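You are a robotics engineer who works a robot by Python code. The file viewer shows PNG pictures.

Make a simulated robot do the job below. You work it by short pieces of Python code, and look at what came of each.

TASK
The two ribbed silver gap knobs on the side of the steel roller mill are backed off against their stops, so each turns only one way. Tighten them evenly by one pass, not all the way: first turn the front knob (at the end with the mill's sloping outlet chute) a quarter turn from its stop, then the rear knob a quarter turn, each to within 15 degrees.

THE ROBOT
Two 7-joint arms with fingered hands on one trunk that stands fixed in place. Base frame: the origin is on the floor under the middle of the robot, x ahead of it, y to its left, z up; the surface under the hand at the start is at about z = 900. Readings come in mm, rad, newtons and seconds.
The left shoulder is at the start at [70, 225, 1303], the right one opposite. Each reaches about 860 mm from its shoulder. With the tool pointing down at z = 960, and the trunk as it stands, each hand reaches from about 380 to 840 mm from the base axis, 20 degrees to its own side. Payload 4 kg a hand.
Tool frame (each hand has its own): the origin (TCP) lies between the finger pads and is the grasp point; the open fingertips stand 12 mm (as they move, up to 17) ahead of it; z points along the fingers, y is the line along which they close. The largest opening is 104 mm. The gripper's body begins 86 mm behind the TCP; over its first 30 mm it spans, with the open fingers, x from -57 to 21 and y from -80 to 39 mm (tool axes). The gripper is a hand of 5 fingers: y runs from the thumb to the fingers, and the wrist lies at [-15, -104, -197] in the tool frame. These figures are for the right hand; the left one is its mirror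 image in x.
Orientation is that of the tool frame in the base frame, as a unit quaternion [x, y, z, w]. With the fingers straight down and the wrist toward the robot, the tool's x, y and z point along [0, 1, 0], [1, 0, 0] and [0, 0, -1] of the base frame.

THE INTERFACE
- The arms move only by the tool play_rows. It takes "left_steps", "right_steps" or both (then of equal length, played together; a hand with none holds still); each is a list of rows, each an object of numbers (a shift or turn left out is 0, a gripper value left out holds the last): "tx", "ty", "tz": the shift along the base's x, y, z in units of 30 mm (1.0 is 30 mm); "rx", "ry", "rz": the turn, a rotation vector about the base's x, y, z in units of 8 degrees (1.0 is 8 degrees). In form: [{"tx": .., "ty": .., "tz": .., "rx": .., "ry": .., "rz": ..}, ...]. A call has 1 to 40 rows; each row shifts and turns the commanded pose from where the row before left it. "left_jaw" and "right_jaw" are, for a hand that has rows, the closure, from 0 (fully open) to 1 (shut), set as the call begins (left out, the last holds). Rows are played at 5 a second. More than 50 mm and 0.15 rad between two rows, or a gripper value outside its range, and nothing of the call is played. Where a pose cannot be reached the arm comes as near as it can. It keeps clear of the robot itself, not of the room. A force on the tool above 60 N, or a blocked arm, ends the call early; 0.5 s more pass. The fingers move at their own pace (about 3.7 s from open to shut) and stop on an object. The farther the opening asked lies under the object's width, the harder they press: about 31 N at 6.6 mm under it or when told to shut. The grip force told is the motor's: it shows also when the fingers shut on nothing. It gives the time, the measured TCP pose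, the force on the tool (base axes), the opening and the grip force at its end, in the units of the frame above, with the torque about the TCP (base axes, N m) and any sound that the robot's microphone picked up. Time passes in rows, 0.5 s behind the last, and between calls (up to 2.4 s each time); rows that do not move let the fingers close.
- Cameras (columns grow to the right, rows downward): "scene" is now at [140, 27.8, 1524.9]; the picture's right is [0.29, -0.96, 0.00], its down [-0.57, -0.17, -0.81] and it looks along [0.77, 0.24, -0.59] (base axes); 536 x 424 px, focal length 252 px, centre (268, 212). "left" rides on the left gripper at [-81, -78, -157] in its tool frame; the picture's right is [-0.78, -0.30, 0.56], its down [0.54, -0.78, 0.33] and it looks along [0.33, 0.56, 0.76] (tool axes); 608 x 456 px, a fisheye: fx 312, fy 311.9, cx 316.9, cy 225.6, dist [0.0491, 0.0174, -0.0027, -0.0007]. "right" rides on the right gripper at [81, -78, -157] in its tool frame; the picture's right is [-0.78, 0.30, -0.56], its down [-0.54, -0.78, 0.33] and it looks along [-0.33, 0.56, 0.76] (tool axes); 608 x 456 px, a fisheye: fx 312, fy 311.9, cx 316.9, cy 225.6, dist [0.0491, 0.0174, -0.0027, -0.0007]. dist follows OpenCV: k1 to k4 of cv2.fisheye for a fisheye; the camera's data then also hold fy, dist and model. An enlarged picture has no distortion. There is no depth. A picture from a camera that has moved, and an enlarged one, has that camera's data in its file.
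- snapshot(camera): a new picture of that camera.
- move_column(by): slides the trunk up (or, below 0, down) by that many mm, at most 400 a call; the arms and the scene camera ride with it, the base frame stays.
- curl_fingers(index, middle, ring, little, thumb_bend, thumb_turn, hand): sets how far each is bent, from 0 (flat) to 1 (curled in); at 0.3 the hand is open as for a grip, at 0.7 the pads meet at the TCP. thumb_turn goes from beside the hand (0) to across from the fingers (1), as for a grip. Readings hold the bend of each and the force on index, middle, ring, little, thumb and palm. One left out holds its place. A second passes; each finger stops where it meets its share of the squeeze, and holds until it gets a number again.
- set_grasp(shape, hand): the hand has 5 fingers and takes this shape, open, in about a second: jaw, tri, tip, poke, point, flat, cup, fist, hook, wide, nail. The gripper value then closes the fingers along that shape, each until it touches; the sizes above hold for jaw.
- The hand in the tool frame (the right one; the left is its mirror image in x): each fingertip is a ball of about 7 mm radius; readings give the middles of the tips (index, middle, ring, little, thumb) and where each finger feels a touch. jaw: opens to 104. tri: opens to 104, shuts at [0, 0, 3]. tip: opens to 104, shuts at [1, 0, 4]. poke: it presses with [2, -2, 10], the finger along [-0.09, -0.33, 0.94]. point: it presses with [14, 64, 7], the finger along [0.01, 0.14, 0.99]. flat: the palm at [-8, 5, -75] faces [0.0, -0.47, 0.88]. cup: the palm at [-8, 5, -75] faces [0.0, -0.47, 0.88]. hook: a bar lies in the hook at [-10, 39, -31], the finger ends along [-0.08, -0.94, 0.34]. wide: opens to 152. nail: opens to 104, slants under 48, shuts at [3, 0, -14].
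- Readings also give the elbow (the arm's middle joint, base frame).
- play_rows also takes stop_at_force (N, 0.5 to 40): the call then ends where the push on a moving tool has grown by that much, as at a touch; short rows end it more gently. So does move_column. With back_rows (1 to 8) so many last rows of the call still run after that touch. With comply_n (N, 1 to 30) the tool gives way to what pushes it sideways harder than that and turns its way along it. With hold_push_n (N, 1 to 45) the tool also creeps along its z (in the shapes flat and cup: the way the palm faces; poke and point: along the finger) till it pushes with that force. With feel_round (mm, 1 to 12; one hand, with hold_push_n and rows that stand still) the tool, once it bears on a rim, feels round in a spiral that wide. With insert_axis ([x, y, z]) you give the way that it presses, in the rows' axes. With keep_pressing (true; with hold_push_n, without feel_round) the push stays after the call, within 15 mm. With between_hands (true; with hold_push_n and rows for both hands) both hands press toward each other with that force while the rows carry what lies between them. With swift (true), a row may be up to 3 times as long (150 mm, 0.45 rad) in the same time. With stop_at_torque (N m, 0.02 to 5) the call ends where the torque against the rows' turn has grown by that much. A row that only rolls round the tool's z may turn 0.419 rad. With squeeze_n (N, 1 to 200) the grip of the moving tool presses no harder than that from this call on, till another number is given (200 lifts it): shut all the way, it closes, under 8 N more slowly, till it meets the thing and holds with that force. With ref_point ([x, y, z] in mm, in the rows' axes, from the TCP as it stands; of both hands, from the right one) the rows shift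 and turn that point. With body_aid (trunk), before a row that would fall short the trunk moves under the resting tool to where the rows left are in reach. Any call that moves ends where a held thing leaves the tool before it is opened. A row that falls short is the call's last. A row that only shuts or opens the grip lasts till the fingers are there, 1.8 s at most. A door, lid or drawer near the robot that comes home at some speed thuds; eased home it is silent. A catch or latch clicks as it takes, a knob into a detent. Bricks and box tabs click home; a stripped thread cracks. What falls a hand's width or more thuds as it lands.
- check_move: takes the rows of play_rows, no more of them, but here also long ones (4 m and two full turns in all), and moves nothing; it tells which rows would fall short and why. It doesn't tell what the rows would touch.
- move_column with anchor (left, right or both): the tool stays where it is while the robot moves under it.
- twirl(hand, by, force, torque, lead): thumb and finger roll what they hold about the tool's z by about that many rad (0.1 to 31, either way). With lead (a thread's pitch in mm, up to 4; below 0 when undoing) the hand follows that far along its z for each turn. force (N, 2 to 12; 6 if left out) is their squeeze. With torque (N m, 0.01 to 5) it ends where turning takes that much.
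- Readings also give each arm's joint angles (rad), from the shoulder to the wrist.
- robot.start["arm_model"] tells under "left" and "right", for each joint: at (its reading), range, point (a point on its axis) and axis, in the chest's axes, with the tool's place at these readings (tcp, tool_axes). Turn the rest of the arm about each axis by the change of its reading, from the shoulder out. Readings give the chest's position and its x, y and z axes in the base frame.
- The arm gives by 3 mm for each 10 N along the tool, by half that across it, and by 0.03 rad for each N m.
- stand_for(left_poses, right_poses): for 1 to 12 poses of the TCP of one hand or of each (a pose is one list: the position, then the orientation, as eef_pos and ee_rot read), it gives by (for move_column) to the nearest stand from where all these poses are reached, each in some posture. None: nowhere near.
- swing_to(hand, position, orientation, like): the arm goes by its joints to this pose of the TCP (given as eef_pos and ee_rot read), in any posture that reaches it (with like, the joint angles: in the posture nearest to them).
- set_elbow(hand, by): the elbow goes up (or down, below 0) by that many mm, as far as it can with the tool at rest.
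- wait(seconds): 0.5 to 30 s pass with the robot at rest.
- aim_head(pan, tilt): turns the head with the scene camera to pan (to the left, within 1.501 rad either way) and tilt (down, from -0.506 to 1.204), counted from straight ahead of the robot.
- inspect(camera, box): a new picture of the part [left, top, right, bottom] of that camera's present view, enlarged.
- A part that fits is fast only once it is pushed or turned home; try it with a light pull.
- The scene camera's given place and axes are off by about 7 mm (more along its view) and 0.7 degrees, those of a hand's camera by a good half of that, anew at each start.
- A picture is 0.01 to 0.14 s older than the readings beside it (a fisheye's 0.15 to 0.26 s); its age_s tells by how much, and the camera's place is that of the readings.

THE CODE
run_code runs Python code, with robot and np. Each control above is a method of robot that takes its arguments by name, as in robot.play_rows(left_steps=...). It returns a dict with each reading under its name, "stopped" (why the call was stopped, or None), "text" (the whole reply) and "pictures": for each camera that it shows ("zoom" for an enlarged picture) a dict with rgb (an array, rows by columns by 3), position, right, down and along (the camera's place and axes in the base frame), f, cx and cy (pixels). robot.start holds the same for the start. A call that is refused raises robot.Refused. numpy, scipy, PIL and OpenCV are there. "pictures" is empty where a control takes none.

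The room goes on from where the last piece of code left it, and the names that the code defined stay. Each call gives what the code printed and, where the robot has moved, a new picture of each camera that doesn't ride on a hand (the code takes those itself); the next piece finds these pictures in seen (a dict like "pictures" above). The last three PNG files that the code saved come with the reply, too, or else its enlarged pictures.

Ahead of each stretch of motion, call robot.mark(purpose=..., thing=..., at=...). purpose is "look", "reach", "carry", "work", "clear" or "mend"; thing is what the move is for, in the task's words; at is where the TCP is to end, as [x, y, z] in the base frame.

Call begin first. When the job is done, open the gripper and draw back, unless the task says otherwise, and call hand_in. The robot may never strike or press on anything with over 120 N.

Request:
begin()

```text
The code runs in /workdir/runs/start0.
time_s: 0.0
left_eef_pos: [335.4, 509.3, 1164.0]
left_ee_rot: [0.707, 0.707, 0.001, 0.0]
left_ft_force: [-0.4, -0.3, -0.3]
left_moment: [-0.03, 0.0, 0.01]
left_grip_width: 103.7
left_gripper_force: 0.0
left_shape: jaw
left_bend: [0.3, 0.3, 0.3, 0.3, 0.3, 0.97]
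left_finger forces: [0.0, 0.1, 0.1, 0.0, 0.0, 0.1]
left_fingertips: [[-6.2, 57.7, 2.4], [11.5, 59.6, 4.0], [28.0, 60.2, 0.3], [42.9, 57.7, -18.5], [-0.6, -59.1, 2.1]]
left_joint angles: [-0.623, 1.025, 1.232, 2.131, 1.398, -1.587, 0.038]
left_elbow: [-15.4, 517.3, 1172.7]
right_eef_pos: [543.8, 106.0, 1150.7]
right_ee_rot: [0.707, 0.707, -0.001, 0.0]
right_ft_force: [-0.7, 0.3, 0.9]
right_moment: [-0.01, 0.01, -0.03]
right_grip_width: 104.0
right_gripper_force: 0.0
right_shape: jaw
right_bend: [0.3, 0.3, 0.3, 0.3, 0.3, 0.97]
right_finger forces: [0.0, 0.0, 0.2, 0.0, 0.0, 0.0]
right_fingertips: [[5.6, 58.1, 3.6], [-10.8, 58.8, 3.9], [-28.5, 59.2, 0.1], [-42.8, 56.5, -18.5], [0.1, -59.6, 1.7]]
right_joint angles: [1.672, 0.035, -1.548, 1.536, -2.114, 1.553, -1.642]
right_elbow: [398.5, -218.0, 1338.7]
trunk travel left (down, up): [-798.0, 142.0]
chest position: [-0.6, 1.0, 1303.6]
chest axes: [[1.0, 0.0, -0.0001], [0.0, 1.0, -0.0002], [0.0001, 0.0002, 1.0]]
head pan, tilt: [0.297, 0.635]
at 0 s; pictures: scene
```

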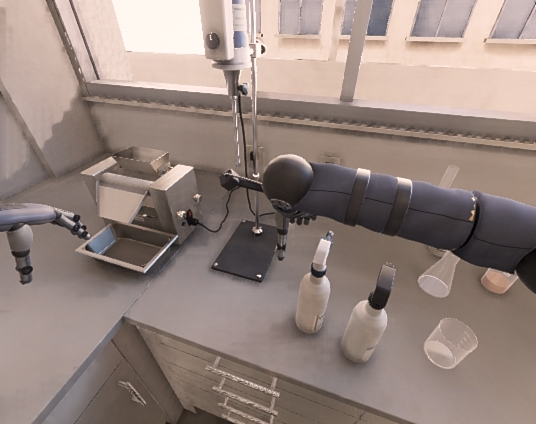

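```python
from PIL import Image
print(robot.start.keys())
print(robot.start['arm_model'])
r=robot.inspect(camera="scene", box=[60,130,240,290])
p=r['pictures']['zoom']; print({k:v for k,v in p.items() if k!='rgb'}, p['rgb'].shape)
Image.fromarray(p['rgb']).save('a.png')
Z0=p
for c in ['left','right']:
    r=robot.snapshot(camera=c)
    p=r['pictures'][c]; print({k:v for k,v in p.items() if k!='rgb'})
    Image.fromarray(p['rgb']).save(c+'.png')
    globals()['P0'+c]=p
```

```text
dict_keys(['stopped', 'text', 'time_s', 'left_eef_pos', 'left_ee_rot', 'left_ft_force', 'left_moment', 'left_grip_width', 'left_gripper_force', 'left_shape', 'left_bend', 'left_finger forces', 'left_fingertips', 'left_joint angles', 'left_elbow', 'right_eef_pos', 'right_ee_rot', 'right_ft_force', 'right_moment', 'right_grip_width', 'right_gripper_force', 'right_shape', 'right_bend', 'right_finger forces', 'right_fingertips', 'right_joint angles', 'right_elbow', 'trunk travel left (down, up)', 'chest position', 'chest axes', 'head pan, tilt', 'pictures', 'arm_model'])
{'left': {'at': [-0.62308, 1.02486, 1.23185, 2.13017, 1.39818, -1.58668, 0.03822], 'range': [[-1.15192, 2.96706], [-0.40143, 2.56563], [-2.56563, 2.56563], [0.03491, 2.51327], [-2.86234, 2.86234], [-2.00713, 2.00713], [-3.00197, 3.00197]], 'point': [[69.8, 154.7, 0.1], [69.8, 224.7, 0.1], [39.8, 309.3, -41.6], [-15.3, 516.6, -129.7], [65.6, 532.4, -71.1], [231.7, 524.2, 58.4], [264.8, 524.2, 14.5]], 'axis': [[0.0, -1.0, -0.0002], [0.8122, 0.0001, -0.5834], [0.3029, -0.8548, 0.4215], [0.6002, -0.1724, -0.781], [-0.7882, 0.0387, -0.6142], [-0.0311, -0.9992, -0.0231], [-0.6021, 0.0003, 0.7985]], 'slides': [False, False, False, False, False, False, False], 'tcp': [336.2, 509.2, -138.8], 'tool_axes': [[0.0006, 1.0, 0.0002], [1.0, -0.0006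, 0.0003], [0.0003, 0.0002, -1.0]]}, 'right': {'at': [1.67203, 0.03543, -1.54881, 1.53624, -2.11377, 1.55317, -1.64235], 'range': [[-1.15192, 2.96706], [-0.40143, 2.56563], [-2.56563, 2.56563], [0.03491, 2.51327], [-2.86234, 2.86234], [-2.00713, 2.00713], [-3.00197, 3.00197]], 'point': [[69.8, -155.3, 0.0], [69.8, -225.3, 0.0], [168.2, -228.8, 10.0], [398.6, -217.0, 33.9], [425.1, -119.5, 38.8], [439.3, 90.7, 45.0], [472.4, 90.7, 1.0]], 'axis': [[0.0, -1.0, -0.0002], [0.1012, 0.0002, -0.9949], [0.9942, -0.0355, 0.1012], [-0.102, -0.0223, 0.9945], [0.0674, 0.9973, 0.0292], [-0.797, 0.0714, -0.5997], [0.6013, 0.0004, -0.7991]], 'slides': [False, False, False, False, False, False, False], 'tcp': [543.6, 105.8, -152.3], 'tool_axes': [[-0.0003, 1.0, 0.0003], [1.0, 0.0003, -0.0007], [-0.0007, 0.0003, -1.0]]}}
{'position': array([ 140. ,   27.8, 1524.9]), 'right': array([ 2.922e-01, -9.564e-01,  2.000e-04]), 'down': array([-0.5671, -0.1734, -0.8052]), 'along': array([ 0.7701,  0.2352, -0.593 ]), 'f': 668.4, 'cx': 580.7, 'cy': 217.3, 'age_s': 0.049} (424, 536, 3)
{'position': array([ 258.3,  427.6, 1320.3]), 'right': array([-0.2974, -0.7754, -0.5571]), 'down': array([-0.7759,  0.5363, -0.3322]), 'along': array([ 0.5564,  0.3334, -0.7611]), 'f': 312.0, 'cx': 316.9, 'cy': 225.6, 'fy': 311.9, 'dist': array([ 0.0491,  0.0174, -0.0027, -0.0007]), 'model': 'fisheye', 'age_s': 0.18}
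{'position': array([ 466.4,  188.3, 1308.9]), 'right': array([ 0.2968, -0.7764,  0.5558]), 'down': array([-0.7772, -0.5347, -0.3318]), 'along': array([ 0.5548, -0.3336, -0.7622]), 'f': 312.0, 'cx': 316.9, 'cy': 225.6, 'fy': 311.9, 'dist': array([ 0.0491,  0.0174, -0.0027, -0.0007]), 'model': 'fisheye', 'age_s': 0.18}
at 0 s; pictures: a.png, left.png, right.png
```

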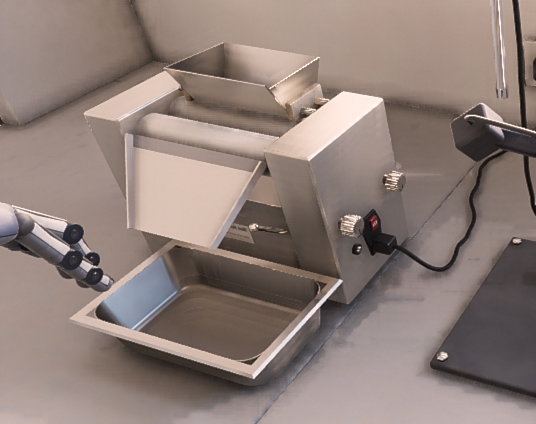

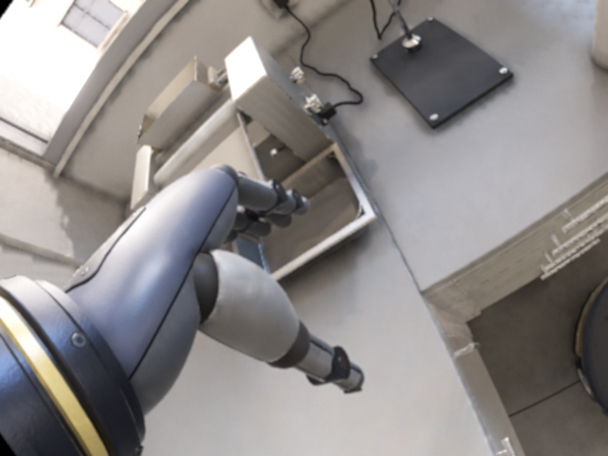

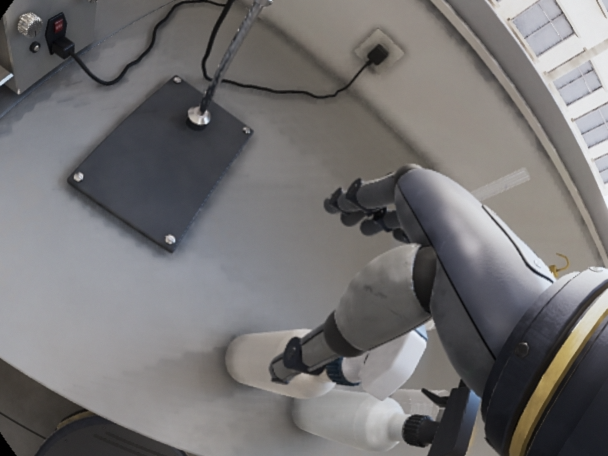

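```python
def zoom(cam,box,name):
    r=robot.inspect(camera=cam, box=box)
    p=r['pictures']['zoom']; print(name,{k:v for k,v in p.items() if k!='rgb'}, p['rgb'].shape)
    Image.fromarray(p['rgb']).save(name+'.png')
    return p
Zs=zoom('scene',[160,180,220,240],'zs')
Zl=zoom('left',[270,50,360,130],'zl')
Zr=zoom('right',[0,0,100,75],'zr')
```

```text
zs {'position': array([ 140. ,   27.8, 1524.9]), 'right': array([ 2.922e-01, -9.564e-01,  2.000e-04]), 'down': array([-0.5671, -0.1734, -0.8052]), 'along': array([ 0.7701,  0.2352, -0.593 ]), 'f': 1782.5, 'cx': 819.2, 'cy': 226.1, 'age_s': 0.049} (424, 536, 3)
zl {'position': array([ 258.3,  427.6, 1320.3]), 'right': array([-0.2974, -0.7754, -0.5571]), 'down': array([-0.7759,  0.5363, -0.3322]), 'along': array([ 0.5564,  0.3334, -0.7611]), 'f': 1906.0, 'cx': 316.6, 'cy': 1197.5, 'age_s': 0.18} (608, 608, 3)
zr {'position': array([ 466.4,  188.3, 1308.9]), 'right': array([ 0.2968, -0.7764,  0.5558]), 'down': array([-0.7772, -0.5347, -0.3318]), 'along': array([ 0.5548, -0.3336, -0.7622]), 'f': 394.8, 'cx': 846.5, 'cy': 846.5, 'age_s': 0.18} (608, 608, 3)
at 0 s; pictures: zs.png, zl.png, zr.png
```

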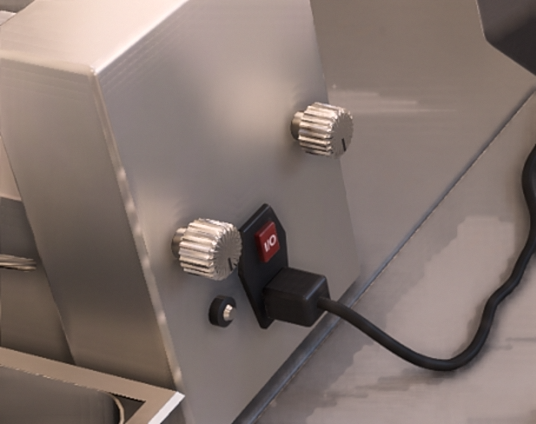

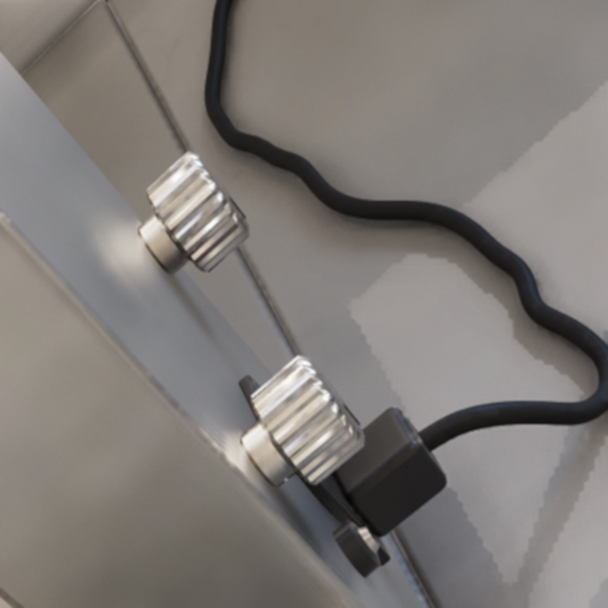

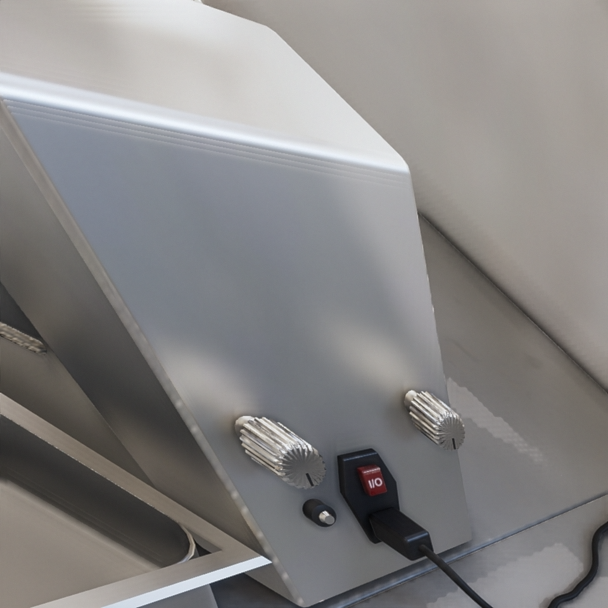

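```python
import cv2
from scipy.spatial.transform import Rotation as Rot
np.set_printoptions(precision=3,suppress=True)
def ray(p,u,v):
    if p.get('model')=='fisheye':
        K=np.array([[p['f'],0,p['cx']],[0,p['fy'],p['cy']],[0,0,1.]])
        x,y=cv2.fisheye.undistortPoints(np.array([[[u,v]]],float),K,np.array(p['dist'],float))[0,0]
    else:
        x=(u-p['cx'])/p['f']; y=(v-p['cy'])/p['f']
    d=x*np.array(p['right'])+y*np.array(p['down'])+np.array(p['along'])
    return np.array(p['position'],float), d/np.linalg.norm(d)
def proj(p,X):
    X=np.atleast_2d(X)-p['position']
    c=np.stack([X@p['right'],X@p['down'],X@p['along']],1)
    if p.get('model')=='fisheye':
        r=np.hypot(c[:,0],c[:,1]); th=np.arctan2(r,c[:,2]); k=p['dist']
        td=th*(1+k[0]*th**2+k[1]*th**4+k[2]*th**6+k[3]*th**8)
        return np.stack([p['cx']+p['f']*td*c[:,0]/r,p['cy']+p['fy']*td*c[:,1]/r],1)
    return np.stack([p['cx']+p['f']*c[:,0]/c[:,2],p['cy']+p['f']*c[:,1]/c[:,2]],1)
def tri(*obs):
    A=np.zeros((3,3));b=np.zeros(3);rs=[]
    for p,u,v in obs:
        o,d=ray(p,u,v); M=np.eye(3)-np.outer(d,d); A+=M;b+=M@o; rs.append((o,M))
    X=np.linalg.solve(A,b)
    return X,[round(float(np.linalg.norm(M@(X-o))),1) for o,M in rs]
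def onz(p,u,v,z):
    o,d=ray(p,u,v); return o+d*(z-o[2])/d[2]
print('front',tri((Zs,228,252),(Zr,302,467),(Zl,333,394)))
print('rear',tri((Zs,341,133),(Zr,451,432),(Zl,221,191)))
print('front',tri((Zr,302,467),(Zl,333,394)))
print('rear',tri((Zr,451,432),(Zl,221,191)))
print('button',tri((Zs,230,314),(Zr,328,518),(Zl,372,540)))
print('plug end',tri((Zs,322,302),(Zr,422,548),(Zl,425,440)))
print('top corner',tri((Zs,94,70),(Zr,0,88)))
S0=robot.start['pictures']['scene']
for nm,a,b,c in [('s1',(215,264),(78,177),(376,57)),('s2',(259,276),(170,240),(434,118)),('s3',(245,221),(178,79),(430,19))]:
    print(nm,onz(S0,*a,912),onz(P0right,*b,912),onz(P0left,*c,912))
print(onz(P0left,503,71,912),onz(P0right,248,131,912))
def crop(p,box,s,name):
    im=Image.fromarray(p['rgb']).crop(box); im=im.resize((im.width*s,im.height*s),Image.BICUBIC); im.save(name+'.png')
crop(S0,(0,0,536,424),2,'s0')
crop(Zs,(160,80,370,340),4,'c1')
crop(Zr,(220,370,480,540),4,'c2')
```

```text
front (array([ 673.722,  474.632, 1030.978]), [6.5, 2.5, 4.7])
rear (array([ 776.811,  474.828, 1030.701]), [6.5, 3.1, 4.5])
front (array([ 670.732,  475.31 , 1029.321]), [1.8, 1.8])
rear (array([ 772.069,  474.793, 1030.226]), [1.9, 1.9])
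button (array([687.825, 493.643, 978.79 ]), [6.6, 1.9, 5.9])
plug end (array([725.542, 469.3  , 962.793]), [7.0, 2.7, 5.2])
top corner (array([ 650.217,  493.883, 1141.102]), [2.8, 2.8])
s1 [617.818 351.129 912.   ] [605.926 346.835 912.   ] [833.078 338.688 912.   ]
s2 [613.324 201.004 912.   ] [604.2  199.67 912.  ] [601.195 342.267 912.   ]
s3 [852.917 339.531 912.   ] [841.881 345.676 912.   ] [832.566 193.223 912.   ]
[599.993 197.235 912.   ] [836.425 195.321 912.   ]
at 0 s; pictures: s0.png, c1.png, c2.png
```

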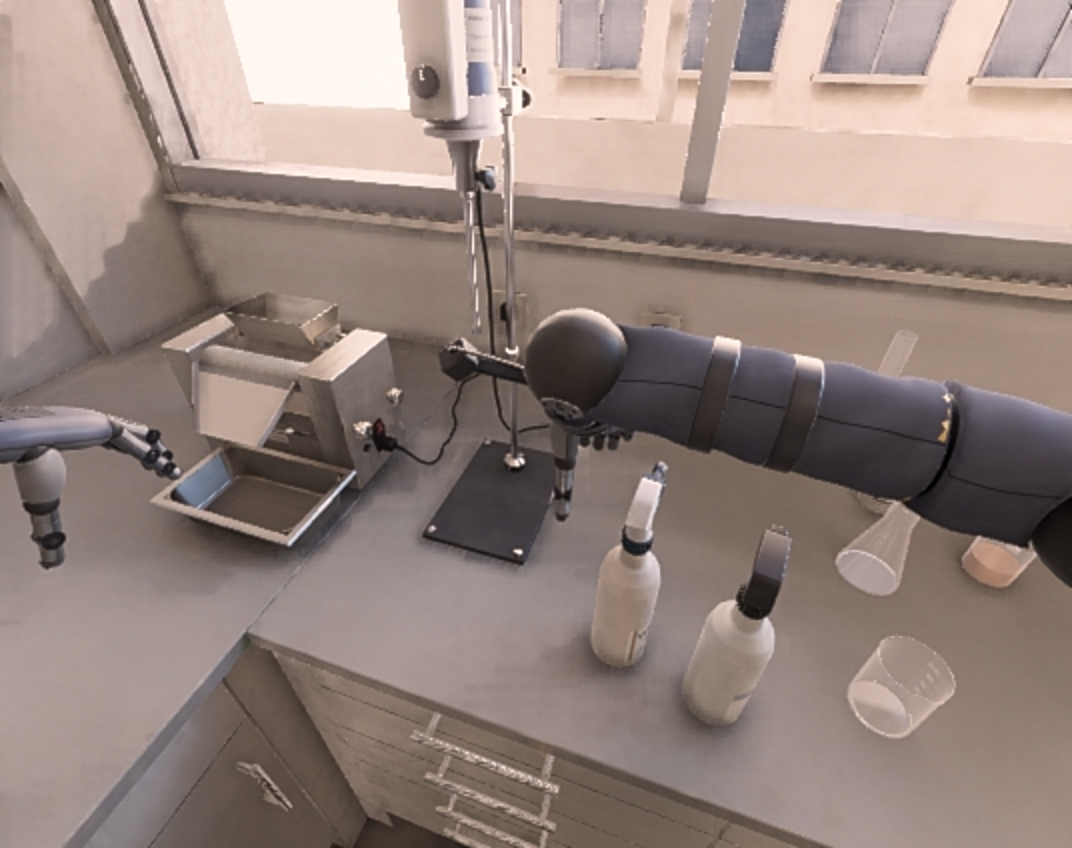

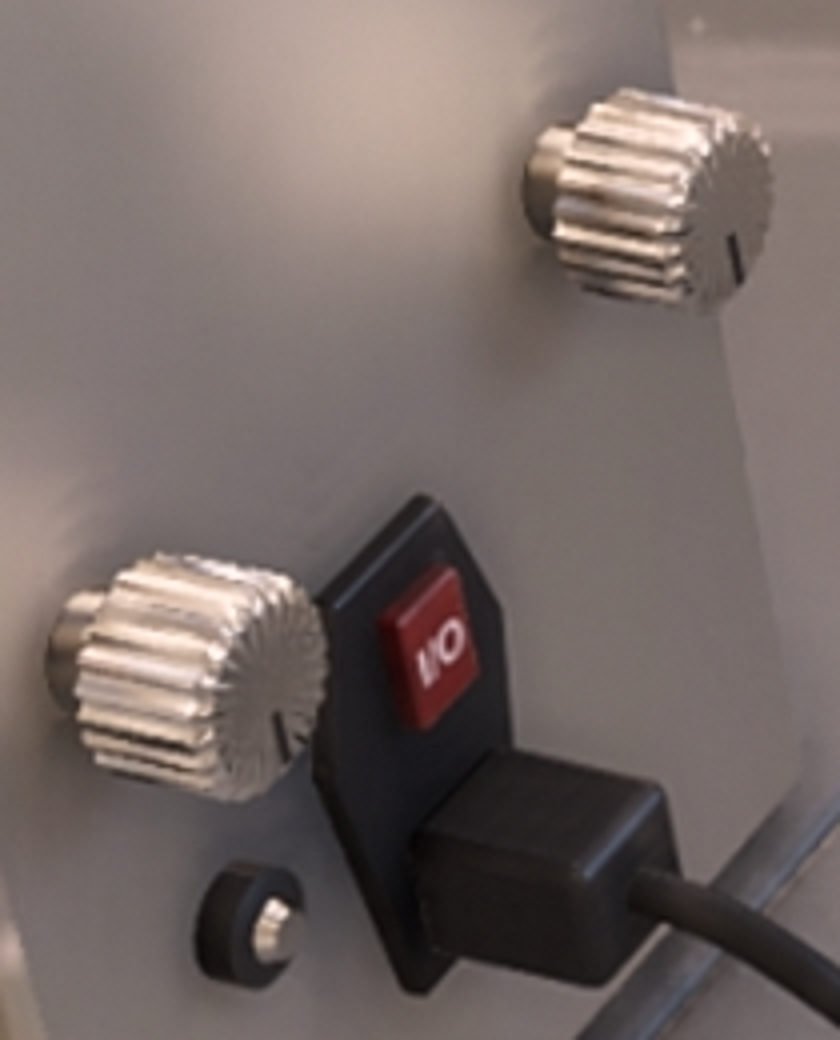

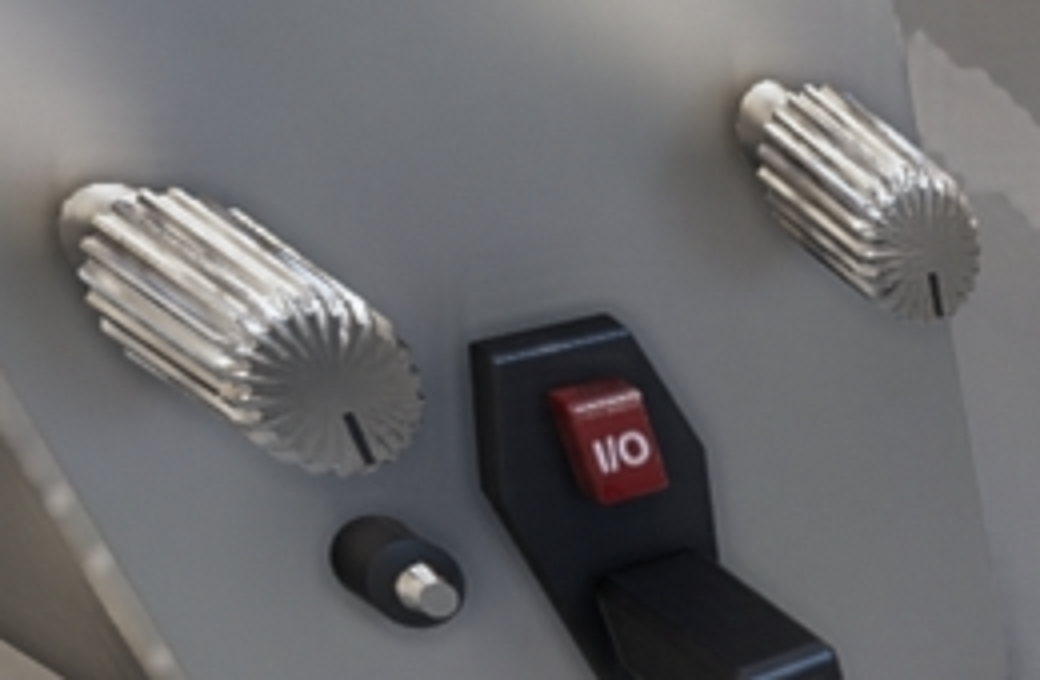

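```python
def ony(p,u,v,y):
    o,d=ray(p,u,v); return o+d*(y-o[1])/d[1]
print('rod base',tri((S0,257,231),(P0right,199,116),(P0left,412,42)))
for nm,uv in [('shaft bottom',(238,167)),('shaft top',(235,97)),('motor bottom',(231,66)),('rod collar',(256,177)),('rod clamp',(255,50))]:
    print(nm,ony(S0,*uv,272), proj(P0left,ony(S0,*uv,272)),proj(P0right,ony(S0,*uv,272)))
print('tray corner near',tri((Z0,253,378),(P0left,375,216)))
print('tray corner far',tri((Z0,342,281),(P0left,338,143),(Zr,271,561)))
Za=zoom('scene',[190,60,300,200],'za')
Zb=zoom('scene',[0,180,110,300],'zb')
Zc=zoom('right',[60,0,300,150],'zc')
```

```text
rod base (array([787.499, 268.571, 927.863]), [3.6, 2.2, 4.2])
shaft bottom [ 677.712  272.    1236.061] [[ 354.019 -104.255]] [[248.952 -68.056]]
shaft top [ 690.439  272.    1399.377] [[ 264.947 -219.558]] [[ 423.291 -285.471]]
motor bottom [ 681.633  272.    1459.786] [[ 228.336 -263.481]] [[ 498.972 -350.839]]
rod collar [ 808.968  272.    1139.283] [[352.448 -51.766]] [[265.089  -3.513]]
rod clamp [ 830.449  272.    1478.148] [[ 209.752 -226.275]] [[ 492.19  -264.897]]
tray corner near (array([484.672, 499.718, 961.658]), [5.5, 5.5])
tray corner far (array([646.273, 497.151, 960.138]), [7.1, 6.6, 1.4])
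za {'position': array([ 140. ,   27.8, 1524.9]), 'right': array([ 0.292, -0.956,  0.   ]), 'down': array([-0.567, -0.173, -0.805]), 'along': array([ 0.77 ,  0.235, -0.593]), 'f': 763.9, 'cx': 337.7, 'cy': 460.3, 'age_s': 0.049} (424, 536, 3)
zb {'position': array([ 140. ,   27.8, 1524.9]), 'right': array([ 0.292, -0.956,  0.   ]), 'down': array([-0.567, -0.173, -0.805]), 'along': array([ 0.77 ,  0.235, -0.593]), 'f': 891.3, 'cx': 946.9, 'cy': 113.1, 'age_s': 0.049} (424, 536, 3)
zc {'position': array([ 466.4,  188.3, 1308.9]), 'right': array([ 0.297, -0.776,  0.556]), 'down': array([-0.777, -0.535, -0.332]), 'along': array([ 0.555, -0.334, -0.762]), 'f': 512.0, 'cx': 635.9, 'cy': 646.4, 'age_s': 0.18} (608, 608, 3)
at 0 s; pictures: za.png, zb.png, zc.png
```

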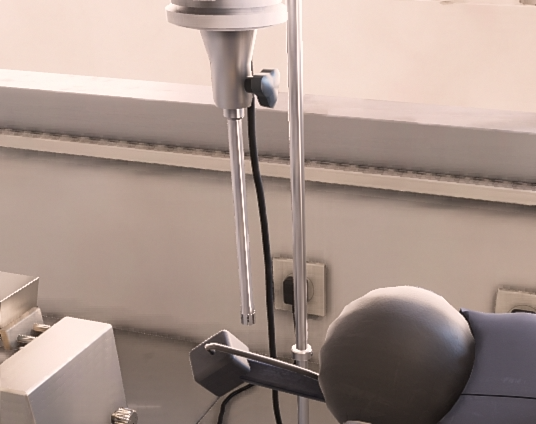

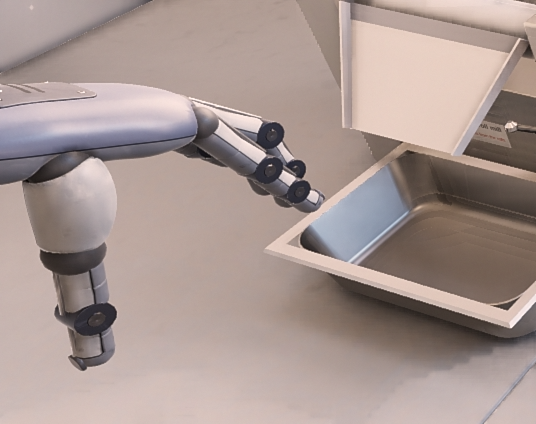

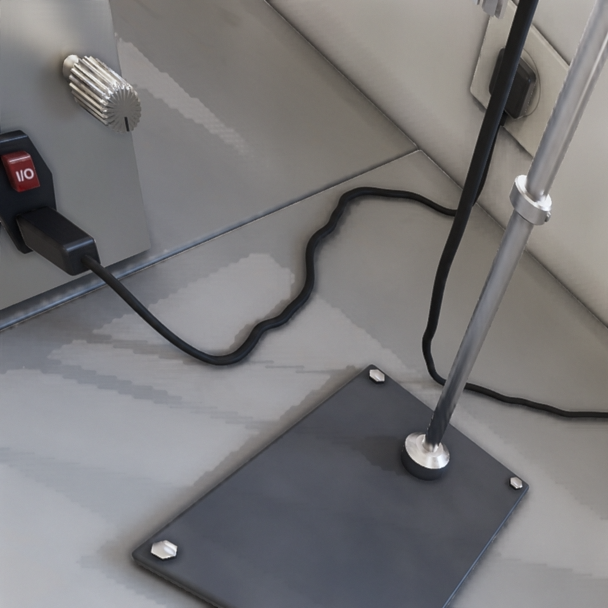

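```python
print('shaft tip',tri((Za,248,322),(Zc,490,12)))
print('switch',tri((Zs,269,243),(Zr,375,483)))
print('wall at stems',tri((Zr,246,429),(Zl,260,456)),tri((Zr,414,400),(Zl,158,249)))
def Rphi(phi):
    a=np.radians(phi); y=np.array([np.cos(a),0,-np.sin(a)]); z=np.array([0,1.,0]); return Rot.from_matrix(np.stack([np.cross(y,z),y,z],1))
for phi in [10,15,20,30,45,60,90]:
    q=list(Rphi(phi).as_quat())
    for nm,x in [('F',671),('R',772)]:
        r=robot.stand_for(left_poses=[[x,440,1030]+q,[x,484,1030]+q])
        print(phi,nm,r['text'][:300].replace('\n',' | '))
```

```text
shaft tip (array([ 698.007,  278.574, 1226.939]), [1.4, 1.4])
switch (array([ 700.136,  466.098, 1024.569]), [1.6, 1.6])
wall at stems (array([ 668.84 ,  498.133, 1031.143]), [1.9, 1.9]) (array([ 772.05 ,  497.852, 1031.234]), [2.5, 2.5])
10 F by: -200.0
10 R by: -200.0
15 F by: -200.0
15 R by: -200.0
20 F by: -200.0
20 R by: None
30 F by: -200.0
30 R by: None
45 F by: -200.0
45 R by: None
60 F by: -200.0
60 R by: None
90 F by: None
90 R by: None
at 0 s; pictures: scene
```

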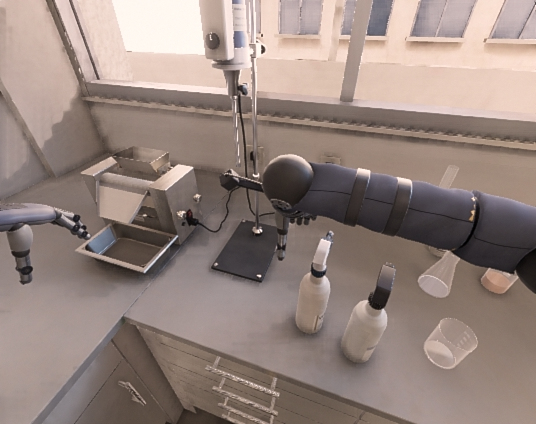

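```python
from scipy.optimize import least_squares
AM=robot.start['arm_model']
def fk(q,side='left',chest=np.array([-0.6,1.0,1303.6])):
    m=AM[side]; R=np.eye(3); t=np.zeros(3); pts=[]
    for i in range(7):
        p=np.array(m['point'][i]); a=np.array(m['axis'][i]); a=a/np.linalg.norm(a)
        pts.append(R@p+t+chest)
        Ri=Rot.from_rotvec(a*(q[i]-m['at'][i])).as_matrix()
        t=t+R@(p-Ri@p); R=R@Ri
    return R@np.array(m['tcp'])+t+chest, R@np.array(m['tool_axes']).T, np.array(pts)
def ik(pos,R,q0,dz=0,side='left'):
    ch=np.array([-0.6,1.0,1303.6+dz]); rg=np.array(AM[side]['range'])
    def f(q):
        p,Rm,_=fk(q,side,ch)
        return np.r_[p-pos,300*Rot.from_matrix(Rm@R.as_matrix().T).as_rotvec(),2*(q-q0)]
    s=least_squares(f,np.clip(q0,rg[:,0]+1e-3,rg[:,1]-1e-3),bounds=(rg[:,0],rg[:,1]))
    return s.x,np.linalg.norm(s.fun[:6]),fk(s.x,side,ch)[2]
q0=np.array(robot.start['left_joint angles']); p0=np.array(robot.start['left_eef_pos']); R0=Rot.from_quat(robot.start['left_ee_rot'])
for dz in [0,-100,-150,-200]:
  for phi in [15]:
    q=q0.copy(); ps=p0+[0,0,dz]; rv=(Rphi(phi)*R0.inv()).as_rotvec()
    for s in np.linspace(0,1,15):
        q,e,pts=ik(ps+s*(np.array([671,440,1030])-ps),Rot.from_rotvec(rv*s)*R0,q,dz)
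    for P in [[671,440,1030],[671,484,1030],[772,450,1030],[772,484,1030]]:
        q,e,pts=ik(np.array(P),Rphi(phi),q,dz)
        print(dz,phi,P,q,round(e,1),'elbow',pts[3].round(),'wrist',pts[5].round())
print('switch',ony(Zr,375,483,491),ony(Zr,358,467,495))
print('bottle1',onz(S0,310,322,900),'bottle2',onz(S0,357,350,900))
print('bottle1 neck',tri((S0,319,272),(P0right,338,372)),'bottle2 neck',tri((S0,377,302),(P0right,418,430)))
```

```text
0 15 [671, 440, 1030] [-1.152  2.566  0.406  1.651  0.549 -1.259  0.705] 101.9 elbow [ 333.  399. 1401.] wrist [ 507.  293. 1166.]
0 15 [671, 484, 1030] [-1.152  2.566  0.326  1.591  0.538 -1.188  0.74 ] 91.4 elbow [ 333.  400. 1400.] wrist [ 512.  324. 1159.]
0 15 [772, 450, 1030] [-1.152  2.566  0.432  1.463  0.556 -1.034  0.595] 152.2 elbow [ 334.  398. 1402.] wrist [ 551.  320. 1194.]
0 15 [772, 484, 1030] [-1.152  2.566  0.378  1.418  0.555 -0.984  0.618] 146.0 elbow [ 333.  399. 1401.] wrist [ 555.  342. 1191.]
-100 15 [671, 440, 1030] [-1.152  2.566  0.564  1.575  0.584 -1.386  0.511] 45.4 elbow [ 334.  396. 1303.] wrist [ 538.  268. 1107.]
-100 15 [671, 484, 1030] [-1.152  2.566  0.477  1.501  0.583 -1.303  0.539] 32.5 elbow [ 334.  398. 1302.] wrist [ 547.  302. 1098.]
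-100 15 [772, 450, 1030] [-1.152  2.566  0.579  1.375  0.592 -1.127  0.399] 102.1 elbow [ 334.  396. 1303.] wrist [ 579.  302. 1138.]
-100 15 [772, 484, 1030] [-1.152  2.566  0.52   1.321  0.599 -1.067  0.415] 94.7 elbow [ 334.  397. 1303.] wrist [ 585.  326. 1134.]
-150 15 [671, 440, 1030] [-1.152  2.566  0.662  1.521  0.595 -1.443  0.392] 21.7 elbow [ 335.  395. 1255.] wrist [ 555.  255. 1086.]
-150 15 [671, 484, 1030] [-1.152  2.566  0.574  1.439  0.6   -1.354  0.415] 7.7 elbow [ 334.  396. 1253.] wrist [ 567.  290. 1077.]
-150 15 [772, 450, 1030] [-1.152  2.566  0.668  1.322  0.603 -1.169  0.287] 82.0 elbow [ 335.  395. 1255.] wrist [ 593.  294. 1116.]
-150 15 [772, 484, 1030] [-1.152  2.566  0.609  1.263  0.616 -1.105  0.298] 74.0 elbow [ 334.  396. 1254.] wrist [ 600.  319. 1112.]
-200 15 [671, 440, 1030] [-1.152  2.566  0.774  1.458  0.598 -1.493  0.259] 2.2 elbow [ 335.  394. 1206.] wrist [ 572.  244. 1073.]
-200 15 [671, 484, 1030] [-1.143  2.497  0.743  1.43   0.559 -1.412  0.241] 0.0 elbow [ 323.  413. 1203.] wrist [ 574.  287. 1072.]
-200 15 [772, 450, 1030] [-1.152  2.566  0.768  1.264  0.607 -1.207  0.165] 65.8 elbow [ 335.  394. 1206.] wrist [ 606.  286. 1099.]
-200 15 [772, 484, 1030] [-1.152  2.566  0.71   1.199  0.625 -1.14   0.17 ] 57.3 elbow [ 335.  394. 1205.] wrist [ 613.  312. 1096.]
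switch [721.707 491.    996.572] [ 717.62   495.    1004.908]
bottle1 [518.193  27.996 900.   ] bottle2 [480.351 -91.427 900.   ]
bottle1 neck (array([ 512.863,   29.974, 1099.409]), [3.3, 3.3]) bottle2 neck (array([ 483.838,  -91.46 , 1091.01 ]), [1.5, 1.5])
at 0 s; pictures: none, as the robot has not moved
```

```python
for dz in [0,-100,-150,-200]:
  for phi in [12]:
    q=np.array([1.0,0.5,-0.8,1.0,0.3,-1.0,0.3])
    for P in [[671,440,1030],[671,484,1030],[772,450,1030],[772,484,1030]]:
        q,e,pts=ik(np.array(P),Rphi(phi),q,dz)
        print(dz,phi,P,q,round(e,1),'elbow',pts[3].round(),'wrist',pts[5].round())
def rows_from(poses,p,R):
    out=[]
    for P,Rn in poses:
        d=(np.array(P)-p)/30; w=np.degrees((Rn*R.inv()).as_rotvec())/8
        out.append(dict(tx=float(d[0]),ty=float(d[1]),tz=float(d[2]),rx=float(w[0]),ry=float(w[1]),rz=float(w[2]))); p=np.array(P,float);R=Rn
    return out
rv=(Rphi(15)*R0.inv()).as_rotvec()
poses=[(p0+s*(np.array([671,440,1030])-p0),Rot.from_rotvec(rv*s)*R0) for s in np.linspace(0,1,17)[1:]]
poses+=[([671,484,1030],Rphi(15)),([671,450,1030],Rphi(15)),([720,450,1030],Rphi(15)),([772,450,1030],Rphi(15)),([772,484,1030],Rphi(15))]
r=robot.check_move(left_steps=rows_from(poses,p0,R0)); print(r['text'])
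```

```text
0 12 [671, 440, 1030] [ 0.968  0.573 -1.264  1.167 -0.339 -1.476  0.053] 0.0 elbow [ 310.  389. 1146.] wrist [ 572.  243. 1066.]
0 12 [671, 484, 1030] [ 0.964  0.643 -1.255  1.147 -0.327 -1.39   0.068] 0.0 elbow [ 299.  408. 1152.] wrist [ 572.  287. 1066.]
0 12 [772, 450, 1030] [ 1.179  0.106 -1.3    0.132 -0.378 -0.942  0.182] 6.8 elbow [ 376.  241. 1183.] wrist [ 665.  254. 1069.]
0 12 [772, 484, 1030] [ 1.18   0.155 -1.299  0.125 -0.383 -0.883  0.191] 8.9 elbow [ 375.  258. 1183.] wrist [ 663.  288. 1070.]
-100 12 [671, 440, 1030] [ 1.086  0.661 -1.209  1.368 -0.253 -1.575 -0.137] 0.0 elbow [ 313.  414. 1083.] wrist [ 572.  243. 1066.]
-100 12 [671, 484, 1030] [ 1.079  0.737 -1.196  1.35  -0.233 -1.484 -0.129] 0.0 elbow [ 299.  434. 1089.] wrist [ 572.  287. 1066.]
-100 12 [772, 450, 1030] [ 1.244  0.339 -1.23   0.644 -0.273 -1.199 -0.096] 0.1 elbow [ 372.  318. 1108.] wrist [ 673.  253. 1066.]
-100 12 [772, 484, 1030] [ 1.248  0.379 -1.227  0.613 -0.268 -1.129 -0.093] 0.0 elbow [ 369.  330. 1111.] wrist [ 673.  287. 1066.]
-150 12 [671, 440, 1030] [ 1.159  0.685 -1.187  1.425 -0.205 -1.612 -0.225] 0.0 elbow [ 317.  420. 1054.] wrist [ 572.  243. 1066.]
-150 12 [671, 484, 1030] [ 1.151  0.762 -1.172  1.408 -0.183 -1.52  -0.221] 0.0 elbow [ 302.  440. 1058.] wrist [ 572.  287. 1066.]
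-150 12 [772, 450, 1030] [ 1.302  0.384 -1.211  0.746 -0.228 -1.255 -0.195] 0.0 elbow [ 373.  332. 1078.] wrist [ 673.  253. 1066.]
-150 12 [772, 484, 1030] [ 1.304  0.428 -1.205  0.719 -0.22  -1.187 -0.197] 0.0 elbow [ 368.  346. 1080.] wrist [ 673.  287. 1066.]
-200 12 [671, 440, 1030] [ 1.241  0.696 -1.168  1.456 -0.157 -1.642 -0.311] 0.0 elbow [ 323.  423. 1025.] wrist [ 572.  243. 1066.]
-200 12 [671, 484, 1030] [ 1.232  0.775 -1.152  1.439 -0.134 -1.549 -0.311] 0.0 elbow [ 306.  443. 1029.] wrist [ 572.  287. 1066.]
-200 12 [772, 450, 1030] [ 1.371  0.406 -1.196  0.796 -0.184 -1.291 -0.285] 0.0 elbow [ 375.  339. 1049.] wrist [ 673.  253. 1066.]
-200 12 [772, 484, 1030] [ 1.372  0.451 -1.19   0.772 -0.175 -1.224 -0.291] 0.0 elbow [ 370.  353. 1051.] wrist [ 673.  287. 1066.]
left hand would fall short: row 20, 21 (row 20: the arm is stretched; short by 8.0 mm and 0.0 rad; the last pose is in reach with the trunk moved by -50.0 mm; with body_aid the robot looks for a place from which the rows are in reach)
left fingertips at the last pose, as now bent (base frame): [[828.0, 488.0, 1009.0], [833.0, 489.0, 1025.0], [839.0, 485.0, 1041.0], [840.0, 466.0, 1056.0], [716.0, 487.0, 1045.0]]
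at 0 s; pictures: scene
```

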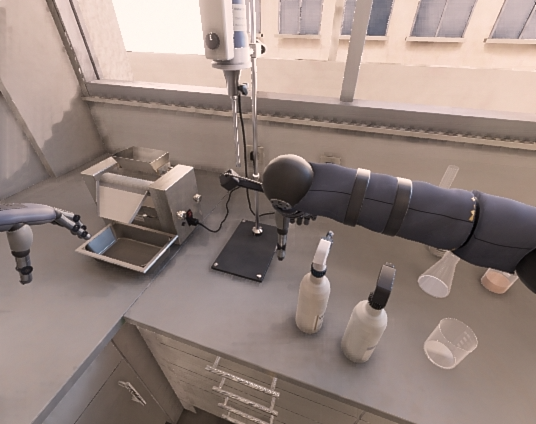

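```python
print('counter corner',tri((S0,124,317),(P0left,421,291)),onz(P0left,421,291,900),onz(P0left,487,440,900))
robot.mark(purpose="reach",thing="front gap knob",at=[671,484,1030])
r=robot.move_column(by=-80,anchor='right'); print(r['stopped'],r['right_eef_pos'],r['right_elbow'])
r=robot.set_grasp(shape='tip',hand='left'); print(r['text'])
last=r
p1=np.array(r['left_eef_pos']); R1=Rot.from_quat(r['left_ee_rot'])
PHI=14
def bez(P,s):
    P=[np.array(x,float) for x in P]
    while len(P)>1: P=[a+(b-a)*s for a,b in zip(P,P[1:])]
    return P[0]
def ease(n):
    v=np.minimum(1,np.minimum(np.arange(1,n+1)/3,np.arange(n,0,-1)/4)); return np.cumsum(v)/v.sum()
rv=(Rphi(PHI)*R1.inv()).as_rotvec()
poses=[(bez([p1,[440,460,1075],[580,425,1035],[671,442,1030]],s),Rot.from_rotvec(rv*s)*R1) for s in ease(20)]
rows=rows_from(poses,p1,R1)
print(robot.check_move(left_steps=rows)['text'])
```

```text
counter corner (array([377.59 , 498.945, 908.245]), [6.0, 6.0]) [373.727 501.332 900.   ] [161.693 504.769 900.   ]
None [544.0, 106.0, 1151.4] [389.2, -211.4, 1297.2]
time_s: 2.7
left_eef_pos: [335.7, 510.0, 1083.7]
left_ee_rot: [0.707, 0.707, 0.001, 0.0]
left_ft_force: [0.5, -0.8, 0.7]
left_moment: [0.0, 0.01, -0.04]
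left_grip_width: 97.5
left_gripper_force: 0.0
left_shape: tip
left_bend: [0.31, 0.9, 0.93, 0.92, 0.3, 0.97]
left_finger forces: [0.0, 0.0, 0.0, 0.1, 0.1, 0.0]
left_fingertips: [[-0.3, 58.1, 1.9], [8.8, -2.5, -41.4], [25.2, -6.6, -52.0], [36.1, -9.0, -54.7], [-0.6, -59.1, 2.1]]
left_joint angles: [-0.625, 1.026, 1.237, 2.131, 1.401, -1.588, 0.038]
left_elbow: [-14.4, 516.7, 1089.5]
right_eef_pos: [544.2, 106.2, 1151.0]
right_ee_rot: [0.707, 0.707, -0.001, 0.0]
right_ft_force: [0.5, 0.4, -0.1]
right_moment: [0.0, 0.02, 0.0]
right_grip_width: 104.0
right_gripper_force: 0.0
right_shape: jaw
right_bend: [0.3, 0.3, 0.3, 0.3, 0.3, 0.97]
right_finger forces: [0.1, 0.0, 0.0, 0.0, 0.0, 0.0]
right_fingertips: [[5.6, 58.1, 3.6], [-10.8, 58.8, 3.9], [-28.5, 59.2, 0.1], [-42.8, 56.5, -18.5], [0.1, -59.6, 1.7]]
right_joint angles: [1.796, 0.019, -1.449, 1.468, -2.0, 1.632, -1.733]
right_elbow: [391.0, -212.1, 1296.1]
trunk travel left (down, up): [-718.0, 222.0]
chest position: [0.8, 0.6, 1221.9]
chest axes: [[1.0, 0.0, -0.0001], [0.0, 1.0, -0.0002], [0.0001, 0.0002, 1.0]]
head pan, tilt: [0.297, 0.635]
every row is in reach
left fingertips at the last pose, as now bent (base frame): [[728.0, 443.0, 1016.0], [671.0, 398.0, 1040.0], [671.0, 389.0, 1056.0], [672.0, 384.0, 1068.0], [614.0, 443.0, 1045.0]]
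at 3 s; pictures: scene
```

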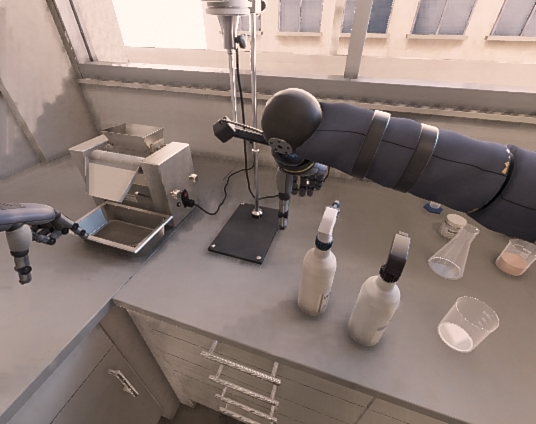

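```python
def show(r):
    for k in ['stopped','time_s','left_eef_pos','left_ee_rot','left_ft_force','left_moment','left_grip_width','left_gripper_force','left_finger forces','left_fingertips','left_joint angles','left_elbow','chest position','right_eef_pos']:
        print(k,r.get(k))
    for l in r['text'].split('\n'):
        if l.split(':')[0] not in robot.start: print('>>',l)
r=robot.play_rows(left_steps=rows,left_jaw=0.42); show(r); last=r
L1=robot.snapshot(camera='left')['pictures']['left']; Image.fromarray(L1['rgb']).save('left.png')
F=np.array([671,475,1030.]); Rr=np.array([772,475,1030.])
print(proj(L1,[F,Rr]))
R1p=robot.snapshot(camera='right')['pictures']['right']; Image.fromarray(R1p['rgb']).save('right.png')
r1=r
```

```text
stopped None
time_s 10.3
left_eef_pos [670.8, 442.5, 1029.1]
left_ee_rot [-0.557, -0.436, -0.433, 0.558]
left_ft_force [-0.2, -0.6, 0.7]
left_moment [0.01, 0.02, 0.0]
left_grip_width 58.8
left_gripper_force 0.1
left_finger forces [0.1, 0.0, 0.0, 0.0, 0.1, 0.1]
left_fingertips [[-0.3, 36.7, 4.2], [8.4, -4.6, -46.5], [24.7, -6.6, -54.5], [36.7, -7.3, -61.8], [0.0, -37.5, 2.8]]
left_joint angles [0.991, 0.627, -1.086, 1.335, -0.326, -1.541, -0.202]
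left_elbow [308.9, 403.3, 1078.3]
chest position [-0.1, 0.3, 1224.1]
right_eef_pos [544.0, 106.1, 1149.4]
>> left joints allow a turn about the tool's z of: [1.396, -1.571]
[[345.315 288.658]
 [284.861 204.171]]
at 10 s; pictures: scene, left.png, right.png
```

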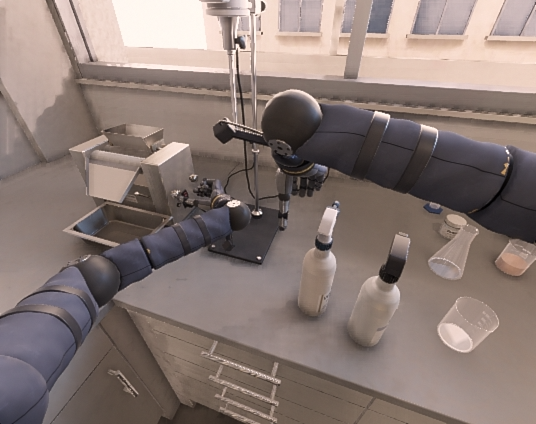

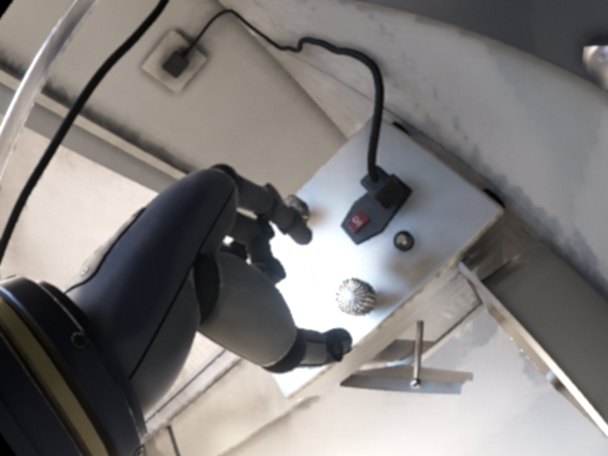

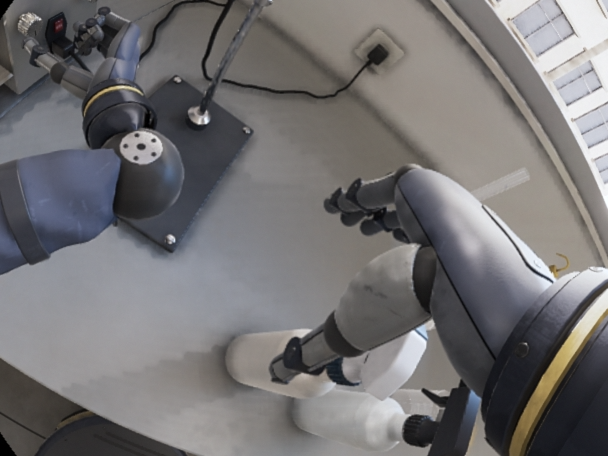

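```python
from PIL import ImageDraw
def tips(r):
    return np.array(r['left_eef_pos'])+Rot.from_quat(r['left_ee_rot']).apply(np.array(r['left_fingertips']))
def over(p,pts,name,s=1):
    im=Image.fromarray(p['rgb']); im=im.resize((im.width*s,im.height*s),Image.BICUBIC); d=ImageDraw.Draw(im)
    for X,rad in pts:
        u,v=(proj(p,X)[0]+0.5)*s-0.5
        d.line([u-4,v,u+4,v],fill='lime'); d.line([u,v-4,u,v+4],fill='lime')
        if rad:
            w=X-p['position']; w/=np.linalg.norm(w); a=np.cross(w,[0,0,1]); a/=np.linalg.norm(a); b=np.cross(w,a)
            t=np.linspace(0,2*np.pi,40); uv=(proj(p,X+rad*(np.outer(np.cos(t),a)+np.outer(np.sin(t),b)))+0.5)*s-0.5
            d.line([tuple(x) for x in uv],fill='lime')
    im.save(name+'.png')
Zl1=zoom('left',[270,190,430,370],'zl')
Zr1=zoom('right',[0,0,100,75],'zr')
Zs1=zoom('scene',[160,165,225,220],'zs')
T=tips(r1)
for p,n in [(Zl1,'zl'),(Zr1,'zr'),(Zs1,'zs')]:
    over(p,[(T[0],7),(T[4],7),(F,0),(Rr,0)],n,2)
```

```text
zl {'position': array([575.7, 285.5, 971.5]), 'right': array([-0.479,  0.555, -0.68 ]), 'down': array([-0.625,  0.328,  0.708]), 'along': array([0.616, 0.764, 0.19 ]), 'f': 962.4, 'cx': 188.2, 'cy': 114.2, 'age_s': 0.188} (608, 608, 3)
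zr {'position': array([ 466.3,  188.3, 1308.9]), 'right': array([ 0.297, -0.776,  0.556]), 'down': array([-0.777, -0.535, -0.332]), 'along': array([ 0.555, -0.334, -0.762]), 'f': 394.8, 'cx': 846.5, 'cy': 846.5, 'age_s': 0.189} (608, 608, 3)
zs {'position': array([ 140. ,   27.6, 1445.5]), 'right': array([ 0.292, -0.956,  0.   ]), 'down': array([-0.567, -0.173, -0.805]), 'along': array([ 0.77 ,  0.235, -0.593]), 'f': 1944.6, 'cx': 850.0, 'cy': 362.3, 'age_s': 0.025} (424, 536, 3)
at 10 s; pictures: zl.png, zr.png, zs.png
```

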